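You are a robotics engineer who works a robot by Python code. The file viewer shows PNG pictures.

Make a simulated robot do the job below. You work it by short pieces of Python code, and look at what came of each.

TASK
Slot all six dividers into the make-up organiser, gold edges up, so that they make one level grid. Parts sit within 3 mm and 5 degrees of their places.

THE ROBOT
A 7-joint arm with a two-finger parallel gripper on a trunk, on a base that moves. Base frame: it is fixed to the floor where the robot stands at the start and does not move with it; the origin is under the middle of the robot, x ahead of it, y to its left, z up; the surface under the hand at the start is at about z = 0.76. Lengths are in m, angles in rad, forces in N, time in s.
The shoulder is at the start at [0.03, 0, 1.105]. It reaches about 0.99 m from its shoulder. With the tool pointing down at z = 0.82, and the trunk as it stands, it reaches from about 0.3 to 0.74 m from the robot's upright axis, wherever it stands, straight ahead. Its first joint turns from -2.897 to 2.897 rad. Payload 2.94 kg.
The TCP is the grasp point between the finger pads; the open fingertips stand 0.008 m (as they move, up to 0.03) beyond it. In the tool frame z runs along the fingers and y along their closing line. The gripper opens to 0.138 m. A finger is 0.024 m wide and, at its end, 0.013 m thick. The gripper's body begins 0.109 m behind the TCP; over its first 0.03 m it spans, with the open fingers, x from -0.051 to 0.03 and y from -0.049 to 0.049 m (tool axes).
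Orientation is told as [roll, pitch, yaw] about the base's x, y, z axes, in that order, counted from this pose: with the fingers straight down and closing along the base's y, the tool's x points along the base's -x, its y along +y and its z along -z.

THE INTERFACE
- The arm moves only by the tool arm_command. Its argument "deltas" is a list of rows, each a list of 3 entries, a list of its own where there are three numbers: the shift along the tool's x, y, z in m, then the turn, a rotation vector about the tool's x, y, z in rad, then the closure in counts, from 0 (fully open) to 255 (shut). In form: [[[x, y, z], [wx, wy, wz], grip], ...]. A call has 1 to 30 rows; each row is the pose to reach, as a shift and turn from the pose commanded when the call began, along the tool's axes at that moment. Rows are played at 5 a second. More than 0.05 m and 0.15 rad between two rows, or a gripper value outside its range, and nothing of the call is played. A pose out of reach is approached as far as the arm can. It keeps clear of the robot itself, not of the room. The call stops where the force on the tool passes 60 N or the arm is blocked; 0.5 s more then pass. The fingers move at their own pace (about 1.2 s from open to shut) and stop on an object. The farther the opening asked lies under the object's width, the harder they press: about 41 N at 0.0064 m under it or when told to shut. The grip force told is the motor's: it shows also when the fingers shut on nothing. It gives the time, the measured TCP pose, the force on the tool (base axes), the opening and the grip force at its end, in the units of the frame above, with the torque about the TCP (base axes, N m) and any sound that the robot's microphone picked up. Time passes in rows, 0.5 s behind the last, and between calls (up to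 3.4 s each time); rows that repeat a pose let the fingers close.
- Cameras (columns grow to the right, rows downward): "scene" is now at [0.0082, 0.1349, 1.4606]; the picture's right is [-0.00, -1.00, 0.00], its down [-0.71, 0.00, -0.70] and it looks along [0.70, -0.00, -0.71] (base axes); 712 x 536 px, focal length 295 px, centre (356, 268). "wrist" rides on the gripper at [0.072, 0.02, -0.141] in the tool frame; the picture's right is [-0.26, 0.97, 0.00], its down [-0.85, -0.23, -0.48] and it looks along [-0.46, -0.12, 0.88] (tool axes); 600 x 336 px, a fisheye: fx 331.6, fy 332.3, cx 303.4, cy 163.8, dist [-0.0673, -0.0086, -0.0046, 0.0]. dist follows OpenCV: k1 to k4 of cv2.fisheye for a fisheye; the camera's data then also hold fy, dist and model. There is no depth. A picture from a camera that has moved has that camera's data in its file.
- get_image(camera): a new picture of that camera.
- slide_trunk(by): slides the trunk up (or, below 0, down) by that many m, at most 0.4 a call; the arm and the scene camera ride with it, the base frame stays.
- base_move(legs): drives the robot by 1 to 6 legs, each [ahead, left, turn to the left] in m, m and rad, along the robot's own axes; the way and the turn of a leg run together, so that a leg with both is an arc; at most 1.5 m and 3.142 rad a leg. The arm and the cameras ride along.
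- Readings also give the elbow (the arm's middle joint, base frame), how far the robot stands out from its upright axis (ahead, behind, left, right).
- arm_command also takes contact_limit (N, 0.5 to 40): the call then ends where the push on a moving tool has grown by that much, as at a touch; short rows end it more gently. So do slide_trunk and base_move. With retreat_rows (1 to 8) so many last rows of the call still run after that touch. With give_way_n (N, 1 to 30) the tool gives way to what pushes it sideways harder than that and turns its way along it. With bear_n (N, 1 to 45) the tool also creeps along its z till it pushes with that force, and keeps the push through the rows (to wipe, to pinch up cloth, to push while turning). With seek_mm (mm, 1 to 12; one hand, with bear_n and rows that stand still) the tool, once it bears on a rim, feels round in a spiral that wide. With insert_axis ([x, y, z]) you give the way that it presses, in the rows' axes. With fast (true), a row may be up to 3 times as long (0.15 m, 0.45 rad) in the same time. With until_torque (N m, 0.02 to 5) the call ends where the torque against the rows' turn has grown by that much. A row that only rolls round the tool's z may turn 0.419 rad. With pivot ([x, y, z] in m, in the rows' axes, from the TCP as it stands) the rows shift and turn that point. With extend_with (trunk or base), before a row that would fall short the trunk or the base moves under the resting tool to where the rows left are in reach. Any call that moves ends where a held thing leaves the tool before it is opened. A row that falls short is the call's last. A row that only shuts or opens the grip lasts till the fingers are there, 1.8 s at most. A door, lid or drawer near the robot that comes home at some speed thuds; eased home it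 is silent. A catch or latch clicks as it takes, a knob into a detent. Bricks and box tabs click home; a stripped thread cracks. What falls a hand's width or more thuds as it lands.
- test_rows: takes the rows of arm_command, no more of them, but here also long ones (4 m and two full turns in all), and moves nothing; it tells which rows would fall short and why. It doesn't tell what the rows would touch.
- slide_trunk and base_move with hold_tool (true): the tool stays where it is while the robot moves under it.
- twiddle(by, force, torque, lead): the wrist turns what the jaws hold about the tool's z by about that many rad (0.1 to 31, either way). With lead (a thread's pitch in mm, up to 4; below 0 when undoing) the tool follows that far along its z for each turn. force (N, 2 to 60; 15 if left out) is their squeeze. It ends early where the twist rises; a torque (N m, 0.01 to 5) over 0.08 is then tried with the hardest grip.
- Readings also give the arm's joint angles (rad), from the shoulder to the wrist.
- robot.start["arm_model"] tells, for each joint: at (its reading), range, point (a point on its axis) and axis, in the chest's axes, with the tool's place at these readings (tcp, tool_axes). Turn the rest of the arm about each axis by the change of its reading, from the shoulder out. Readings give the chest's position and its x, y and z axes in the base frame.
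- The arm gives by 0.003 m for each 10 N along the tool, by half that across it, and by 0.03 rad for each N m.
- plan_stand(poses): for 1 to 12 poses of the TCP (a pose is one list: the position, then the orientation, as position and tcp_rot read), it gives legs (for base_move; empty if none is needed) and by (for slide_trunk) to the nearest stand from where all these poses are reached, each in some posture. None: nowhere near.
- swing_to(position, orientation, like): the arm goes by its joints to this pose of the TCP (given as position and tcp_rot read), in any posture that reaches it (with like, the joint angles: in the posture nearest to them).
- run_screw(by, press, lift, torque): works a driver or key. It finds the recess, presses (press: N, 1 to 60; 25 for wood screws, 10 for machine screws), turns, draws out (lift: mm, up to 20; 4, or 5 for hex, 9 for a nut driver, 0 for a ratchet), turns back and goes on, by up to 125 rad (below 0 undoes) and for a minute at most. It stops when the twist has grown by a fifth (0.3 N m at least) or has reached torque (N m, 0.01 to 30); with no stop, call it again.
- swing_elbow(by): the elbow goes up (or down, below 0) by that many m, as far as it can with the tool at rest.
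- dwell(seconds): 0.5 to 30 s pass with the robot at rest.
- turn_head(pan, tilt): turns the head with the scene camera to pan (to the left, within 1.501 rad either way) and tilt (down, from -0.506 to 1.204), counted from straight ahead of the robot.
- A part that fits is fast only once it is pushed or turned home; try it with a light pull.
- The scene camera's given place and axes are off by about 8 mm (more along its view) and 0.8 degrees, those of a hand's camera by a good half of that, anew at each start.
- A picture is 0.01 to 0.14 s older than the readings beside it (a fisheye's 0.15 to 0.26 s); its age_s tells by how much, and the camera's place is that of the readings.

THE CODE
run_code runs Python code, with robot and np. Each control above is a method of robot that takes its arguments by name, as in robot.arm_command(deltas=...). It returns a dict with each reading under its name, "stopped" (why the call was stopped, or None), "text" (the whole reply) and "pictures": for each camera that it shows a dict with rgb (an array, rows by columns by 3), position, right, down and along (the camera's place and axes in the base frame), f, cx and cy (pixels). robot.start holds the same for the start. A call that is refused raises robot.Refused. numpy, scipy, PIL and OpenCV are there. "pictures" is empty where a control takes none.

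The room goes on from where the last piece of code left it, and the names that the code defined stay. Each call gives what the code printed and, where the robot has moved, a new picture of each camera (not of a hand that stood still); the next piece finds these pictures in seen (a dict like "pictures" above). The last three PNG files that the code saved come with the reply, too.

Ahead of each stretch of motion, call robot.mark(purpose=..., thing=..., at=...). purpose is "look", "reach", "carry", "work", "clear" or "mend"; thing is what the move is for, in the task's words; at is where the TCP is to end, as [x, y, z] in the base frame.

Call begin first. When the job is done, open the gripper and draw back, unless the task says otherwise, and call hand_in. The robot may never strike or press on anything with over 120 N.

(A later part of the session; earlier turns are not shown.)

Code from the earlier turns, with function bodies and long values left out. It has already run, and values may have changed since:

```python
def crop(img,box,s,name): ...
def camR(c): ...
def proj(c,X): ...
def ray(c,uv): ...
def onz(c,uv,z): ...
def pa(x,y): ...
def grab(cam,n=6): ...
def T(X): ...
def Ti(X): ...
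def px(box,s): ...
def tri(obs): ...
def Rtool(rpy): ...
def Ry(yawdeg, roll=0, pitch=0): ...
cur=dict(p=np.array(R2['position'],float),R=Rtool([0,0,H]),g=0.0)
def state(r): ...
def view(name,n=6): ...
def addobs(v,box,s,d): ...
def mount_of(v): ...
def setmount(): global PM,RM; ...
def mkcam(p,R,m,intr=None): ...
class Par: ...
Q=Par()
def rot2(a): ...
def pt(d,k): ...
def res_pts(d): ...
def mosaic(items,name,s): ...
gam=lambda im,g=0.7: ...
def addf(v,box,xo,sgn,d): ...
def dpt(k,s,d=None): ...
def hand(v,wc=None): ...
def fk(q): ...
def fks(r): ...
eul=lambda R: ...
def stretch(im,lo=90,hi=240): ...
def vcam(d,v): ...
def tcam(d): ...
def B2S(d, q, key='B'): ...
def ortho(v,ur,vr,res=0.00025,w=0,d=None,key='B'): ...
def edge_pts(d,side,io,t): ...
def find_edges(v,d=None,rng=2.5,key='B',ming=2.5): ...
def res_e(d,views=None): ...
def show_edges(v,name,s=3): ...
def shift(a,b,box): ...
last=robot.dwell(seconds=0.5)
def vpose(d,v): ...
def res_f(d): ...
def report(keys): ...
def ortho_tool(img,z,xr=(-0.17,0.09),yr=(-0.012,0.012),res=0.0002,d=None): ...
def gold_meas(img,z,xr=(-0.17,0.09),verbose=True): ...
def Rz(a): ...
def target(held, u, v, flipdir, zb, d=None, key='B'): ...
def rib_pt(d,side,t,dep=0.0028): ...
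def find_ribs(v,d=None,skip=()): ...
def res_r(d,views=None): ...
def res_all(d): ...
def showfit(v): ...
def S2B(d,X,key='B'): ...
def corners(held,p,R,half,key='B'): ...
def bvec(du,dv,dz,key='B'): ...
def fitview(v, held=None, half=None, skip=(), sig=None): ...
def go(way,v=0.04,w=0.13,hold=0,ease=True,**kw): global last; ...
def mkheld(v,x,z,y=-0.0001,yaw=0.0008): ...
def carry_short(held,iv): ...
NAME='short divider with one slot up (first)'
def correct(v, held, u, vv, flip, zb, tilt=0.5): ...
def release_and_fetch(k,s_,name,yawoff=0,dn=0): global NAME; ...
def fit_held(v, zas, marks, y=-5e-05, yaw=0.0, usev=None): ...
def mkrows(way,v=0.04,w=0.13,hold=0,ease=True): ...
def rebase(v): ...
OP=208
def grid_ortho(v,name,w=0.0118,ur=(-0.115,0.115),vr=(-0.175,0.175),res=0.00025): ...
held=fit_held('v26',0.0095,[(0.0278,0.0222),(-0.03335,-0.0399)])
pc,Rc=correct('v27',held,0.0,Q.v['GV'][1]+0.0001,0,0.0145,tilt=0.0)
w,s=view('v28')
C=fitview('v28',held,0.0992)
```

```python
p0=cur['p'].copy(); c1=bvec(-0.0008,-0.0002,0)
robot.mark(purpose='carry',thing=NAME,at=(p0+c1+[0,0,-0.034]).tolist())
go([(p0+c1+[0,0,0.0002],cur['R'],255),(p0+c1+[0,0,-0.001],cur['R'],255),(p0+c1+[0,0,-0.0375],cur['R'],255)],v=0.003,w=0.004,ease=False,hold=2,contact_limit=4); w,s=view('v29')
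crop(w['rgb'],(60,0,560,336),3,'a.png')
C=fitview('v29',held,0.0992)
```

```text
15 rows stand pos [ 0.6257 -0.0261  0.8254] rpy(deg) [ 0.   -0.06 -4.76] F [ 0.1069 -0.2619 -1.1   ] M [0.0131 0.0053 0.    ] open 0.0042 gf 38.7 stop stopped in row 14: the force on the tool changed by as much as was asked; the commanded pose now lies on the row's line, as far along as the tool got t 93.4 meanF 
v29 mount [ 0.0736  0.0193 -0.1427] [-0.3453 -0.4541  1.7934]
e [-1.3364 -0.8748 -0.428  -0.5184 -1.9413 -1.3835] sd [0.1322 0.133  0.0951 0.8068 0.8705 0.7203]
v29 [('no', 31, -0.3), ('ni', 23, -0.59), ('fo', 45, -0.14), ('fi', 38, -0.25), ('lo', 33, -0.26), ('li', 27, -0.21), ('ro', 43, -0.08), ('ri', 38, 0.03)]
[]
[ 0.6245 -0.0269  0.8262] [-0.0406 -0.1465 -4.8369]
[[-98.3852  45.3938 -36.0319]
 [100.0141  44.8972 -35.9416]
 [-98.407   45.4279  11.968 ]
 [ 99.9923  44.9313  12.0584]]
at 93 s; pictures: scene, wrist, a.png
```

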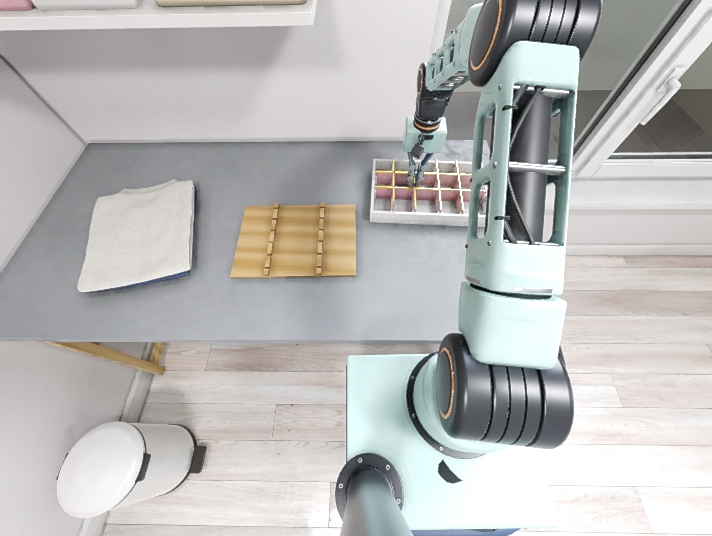

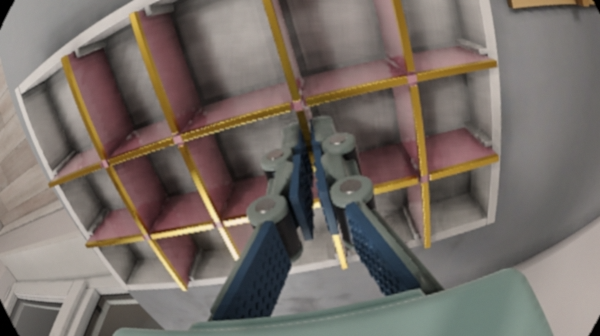

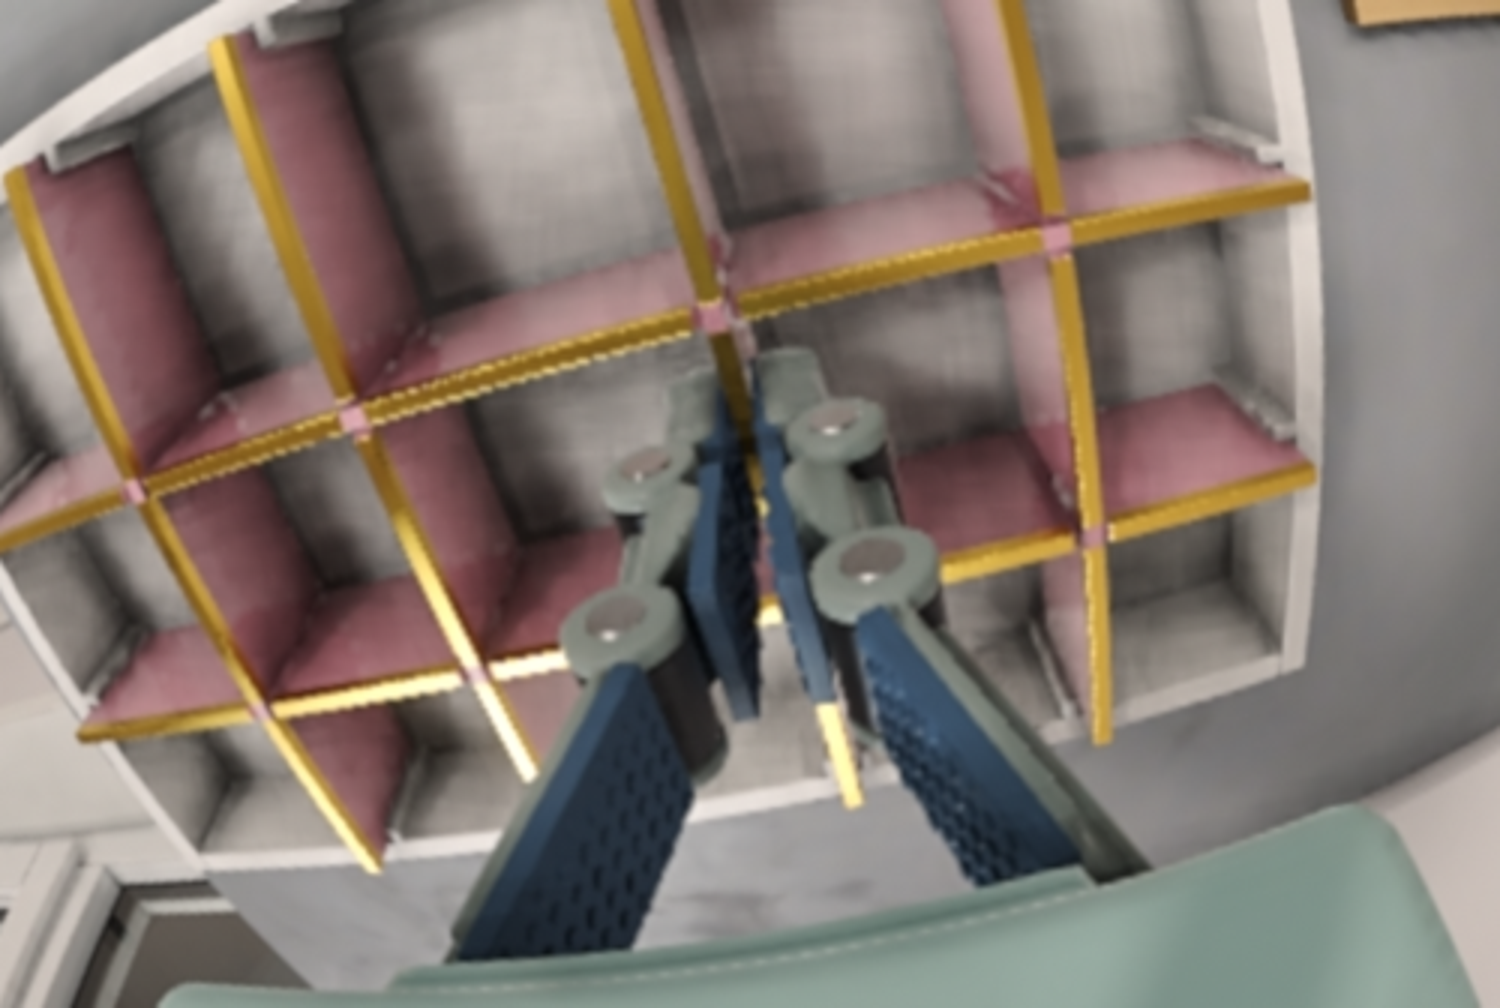

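```python
assert C[:2,2].max()<-33.5
rebase('v29'); p0=T(cur['p']); pe=np.array([0.545,-0.06,0.97])
robot.mark(purpose='clear',thing=NAME,at=Ti(pe).tolist())
go([(cur['p'],cur['R'],OP)])
go([(Ti(p0+[0,0,0.045]),cur['R'],OP),(Ti(pe),Ry(-4.7),0)],v=0.028,hold=4); w,s=view('v30')
crop(w['rgb'],(100,0,520,300),3,'a.png')
fitview('v30'); grid_ortho('v30','b.png')
```

```text
1 rows stand pos [ 0.6258 -0.0261  0.8255] rpy(deg) [ 0.    0.06 -4.64] F [ 0.0147 -0.2231  0.8   ] M [0.0131 0.0053 0.01  ] open 0.0252 gf 0.2 stop None t 93.9 meanF [0.1208 0.0035 0.13  ]
12 rows stand pos [ 0.5466 -0.0576  0.9693] rpy(deg) [-0.06  0.06 -4.87] F [0.441  0.7909 0.2   ] M [-0.0063 -0.0407 -0.02  ] open 0.138 gf 0.1 stop None t 96.4 meanF [-0.1727  0.1052  0.    ]
v30 mount [ 0.072   0.0189 -0.1398] [-0.3473 -0.4542  1.7926]
e [-1.8709 -1.4084  0.8909 -0.0703 -3.8147  0.0328] sd [0.1602 0.2437 0.1553 0.8951 0.9325 0.4932]
v30 [('no', 78, -0.28), ('ni', 59, -0.36), ('fo', 71, -0.14), ('fi', 60, -0.2), ('lo', 24, -0.34), ('li', 21, -0.23), ('ro', 28, -0.16), ('ri', 27, -0.07)]
[]
[ 0.5458 -0.0591  0.97  ] [-0.0392 -0.1765 -4.8463]
at 96 s; pictures: scene, wrist, a.png, b.png
```

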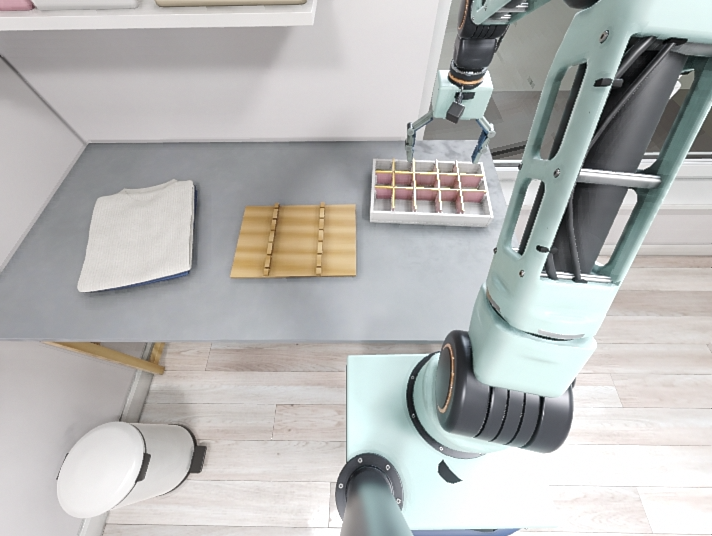

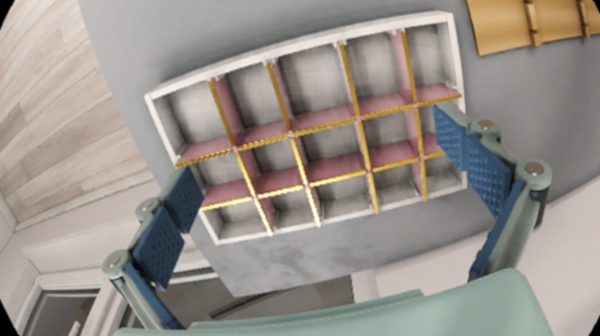

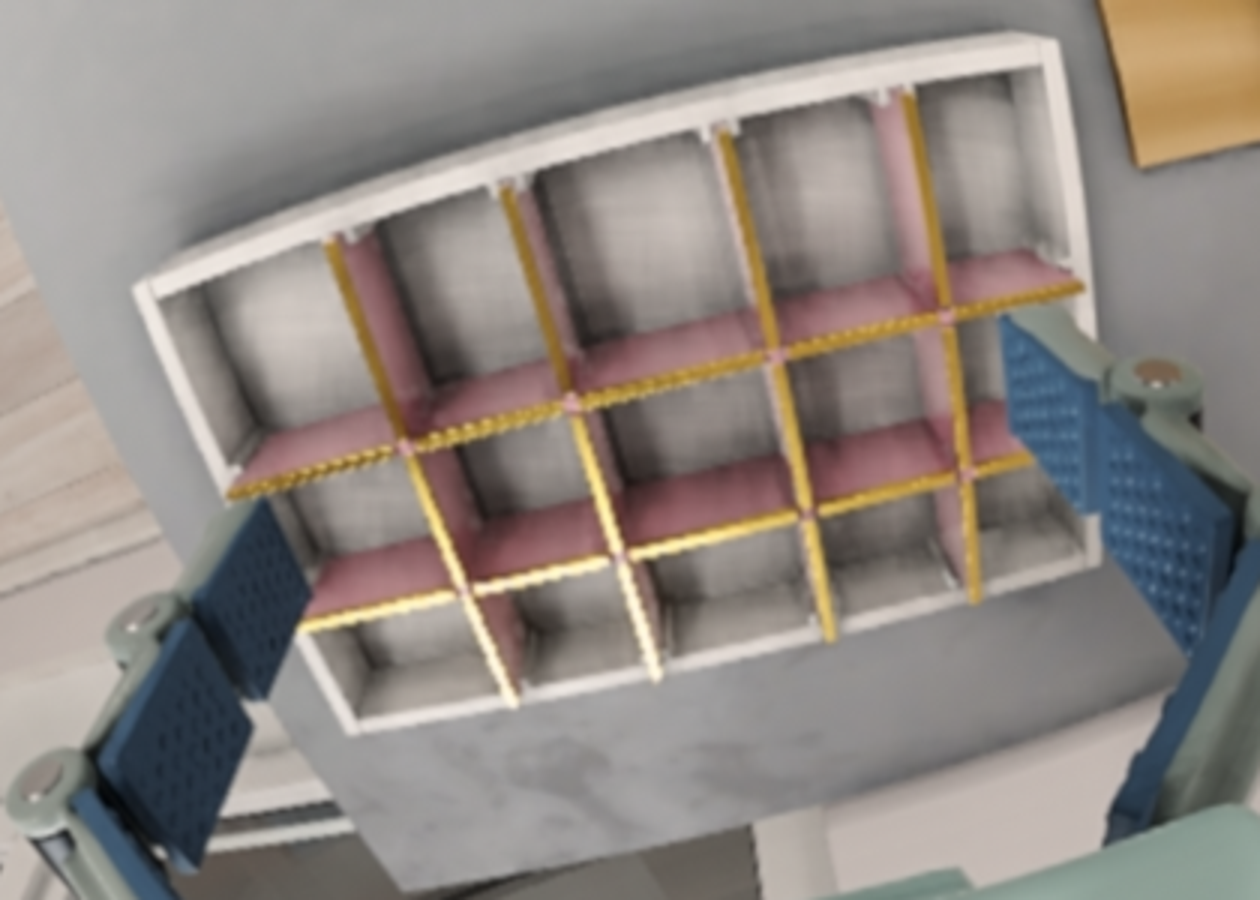

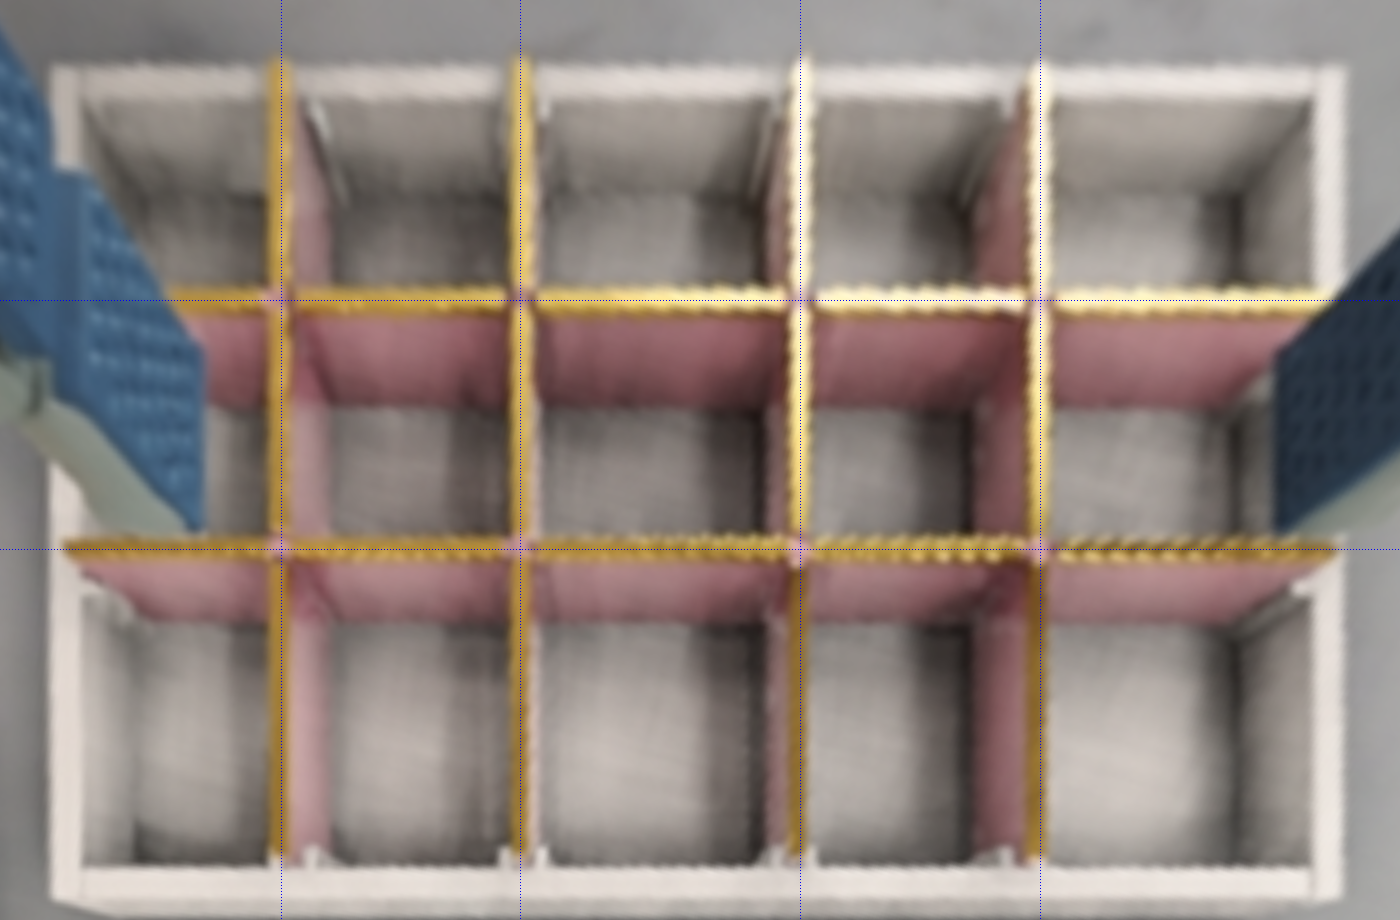

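Request:
hand_in()

```text
Handed in.
```

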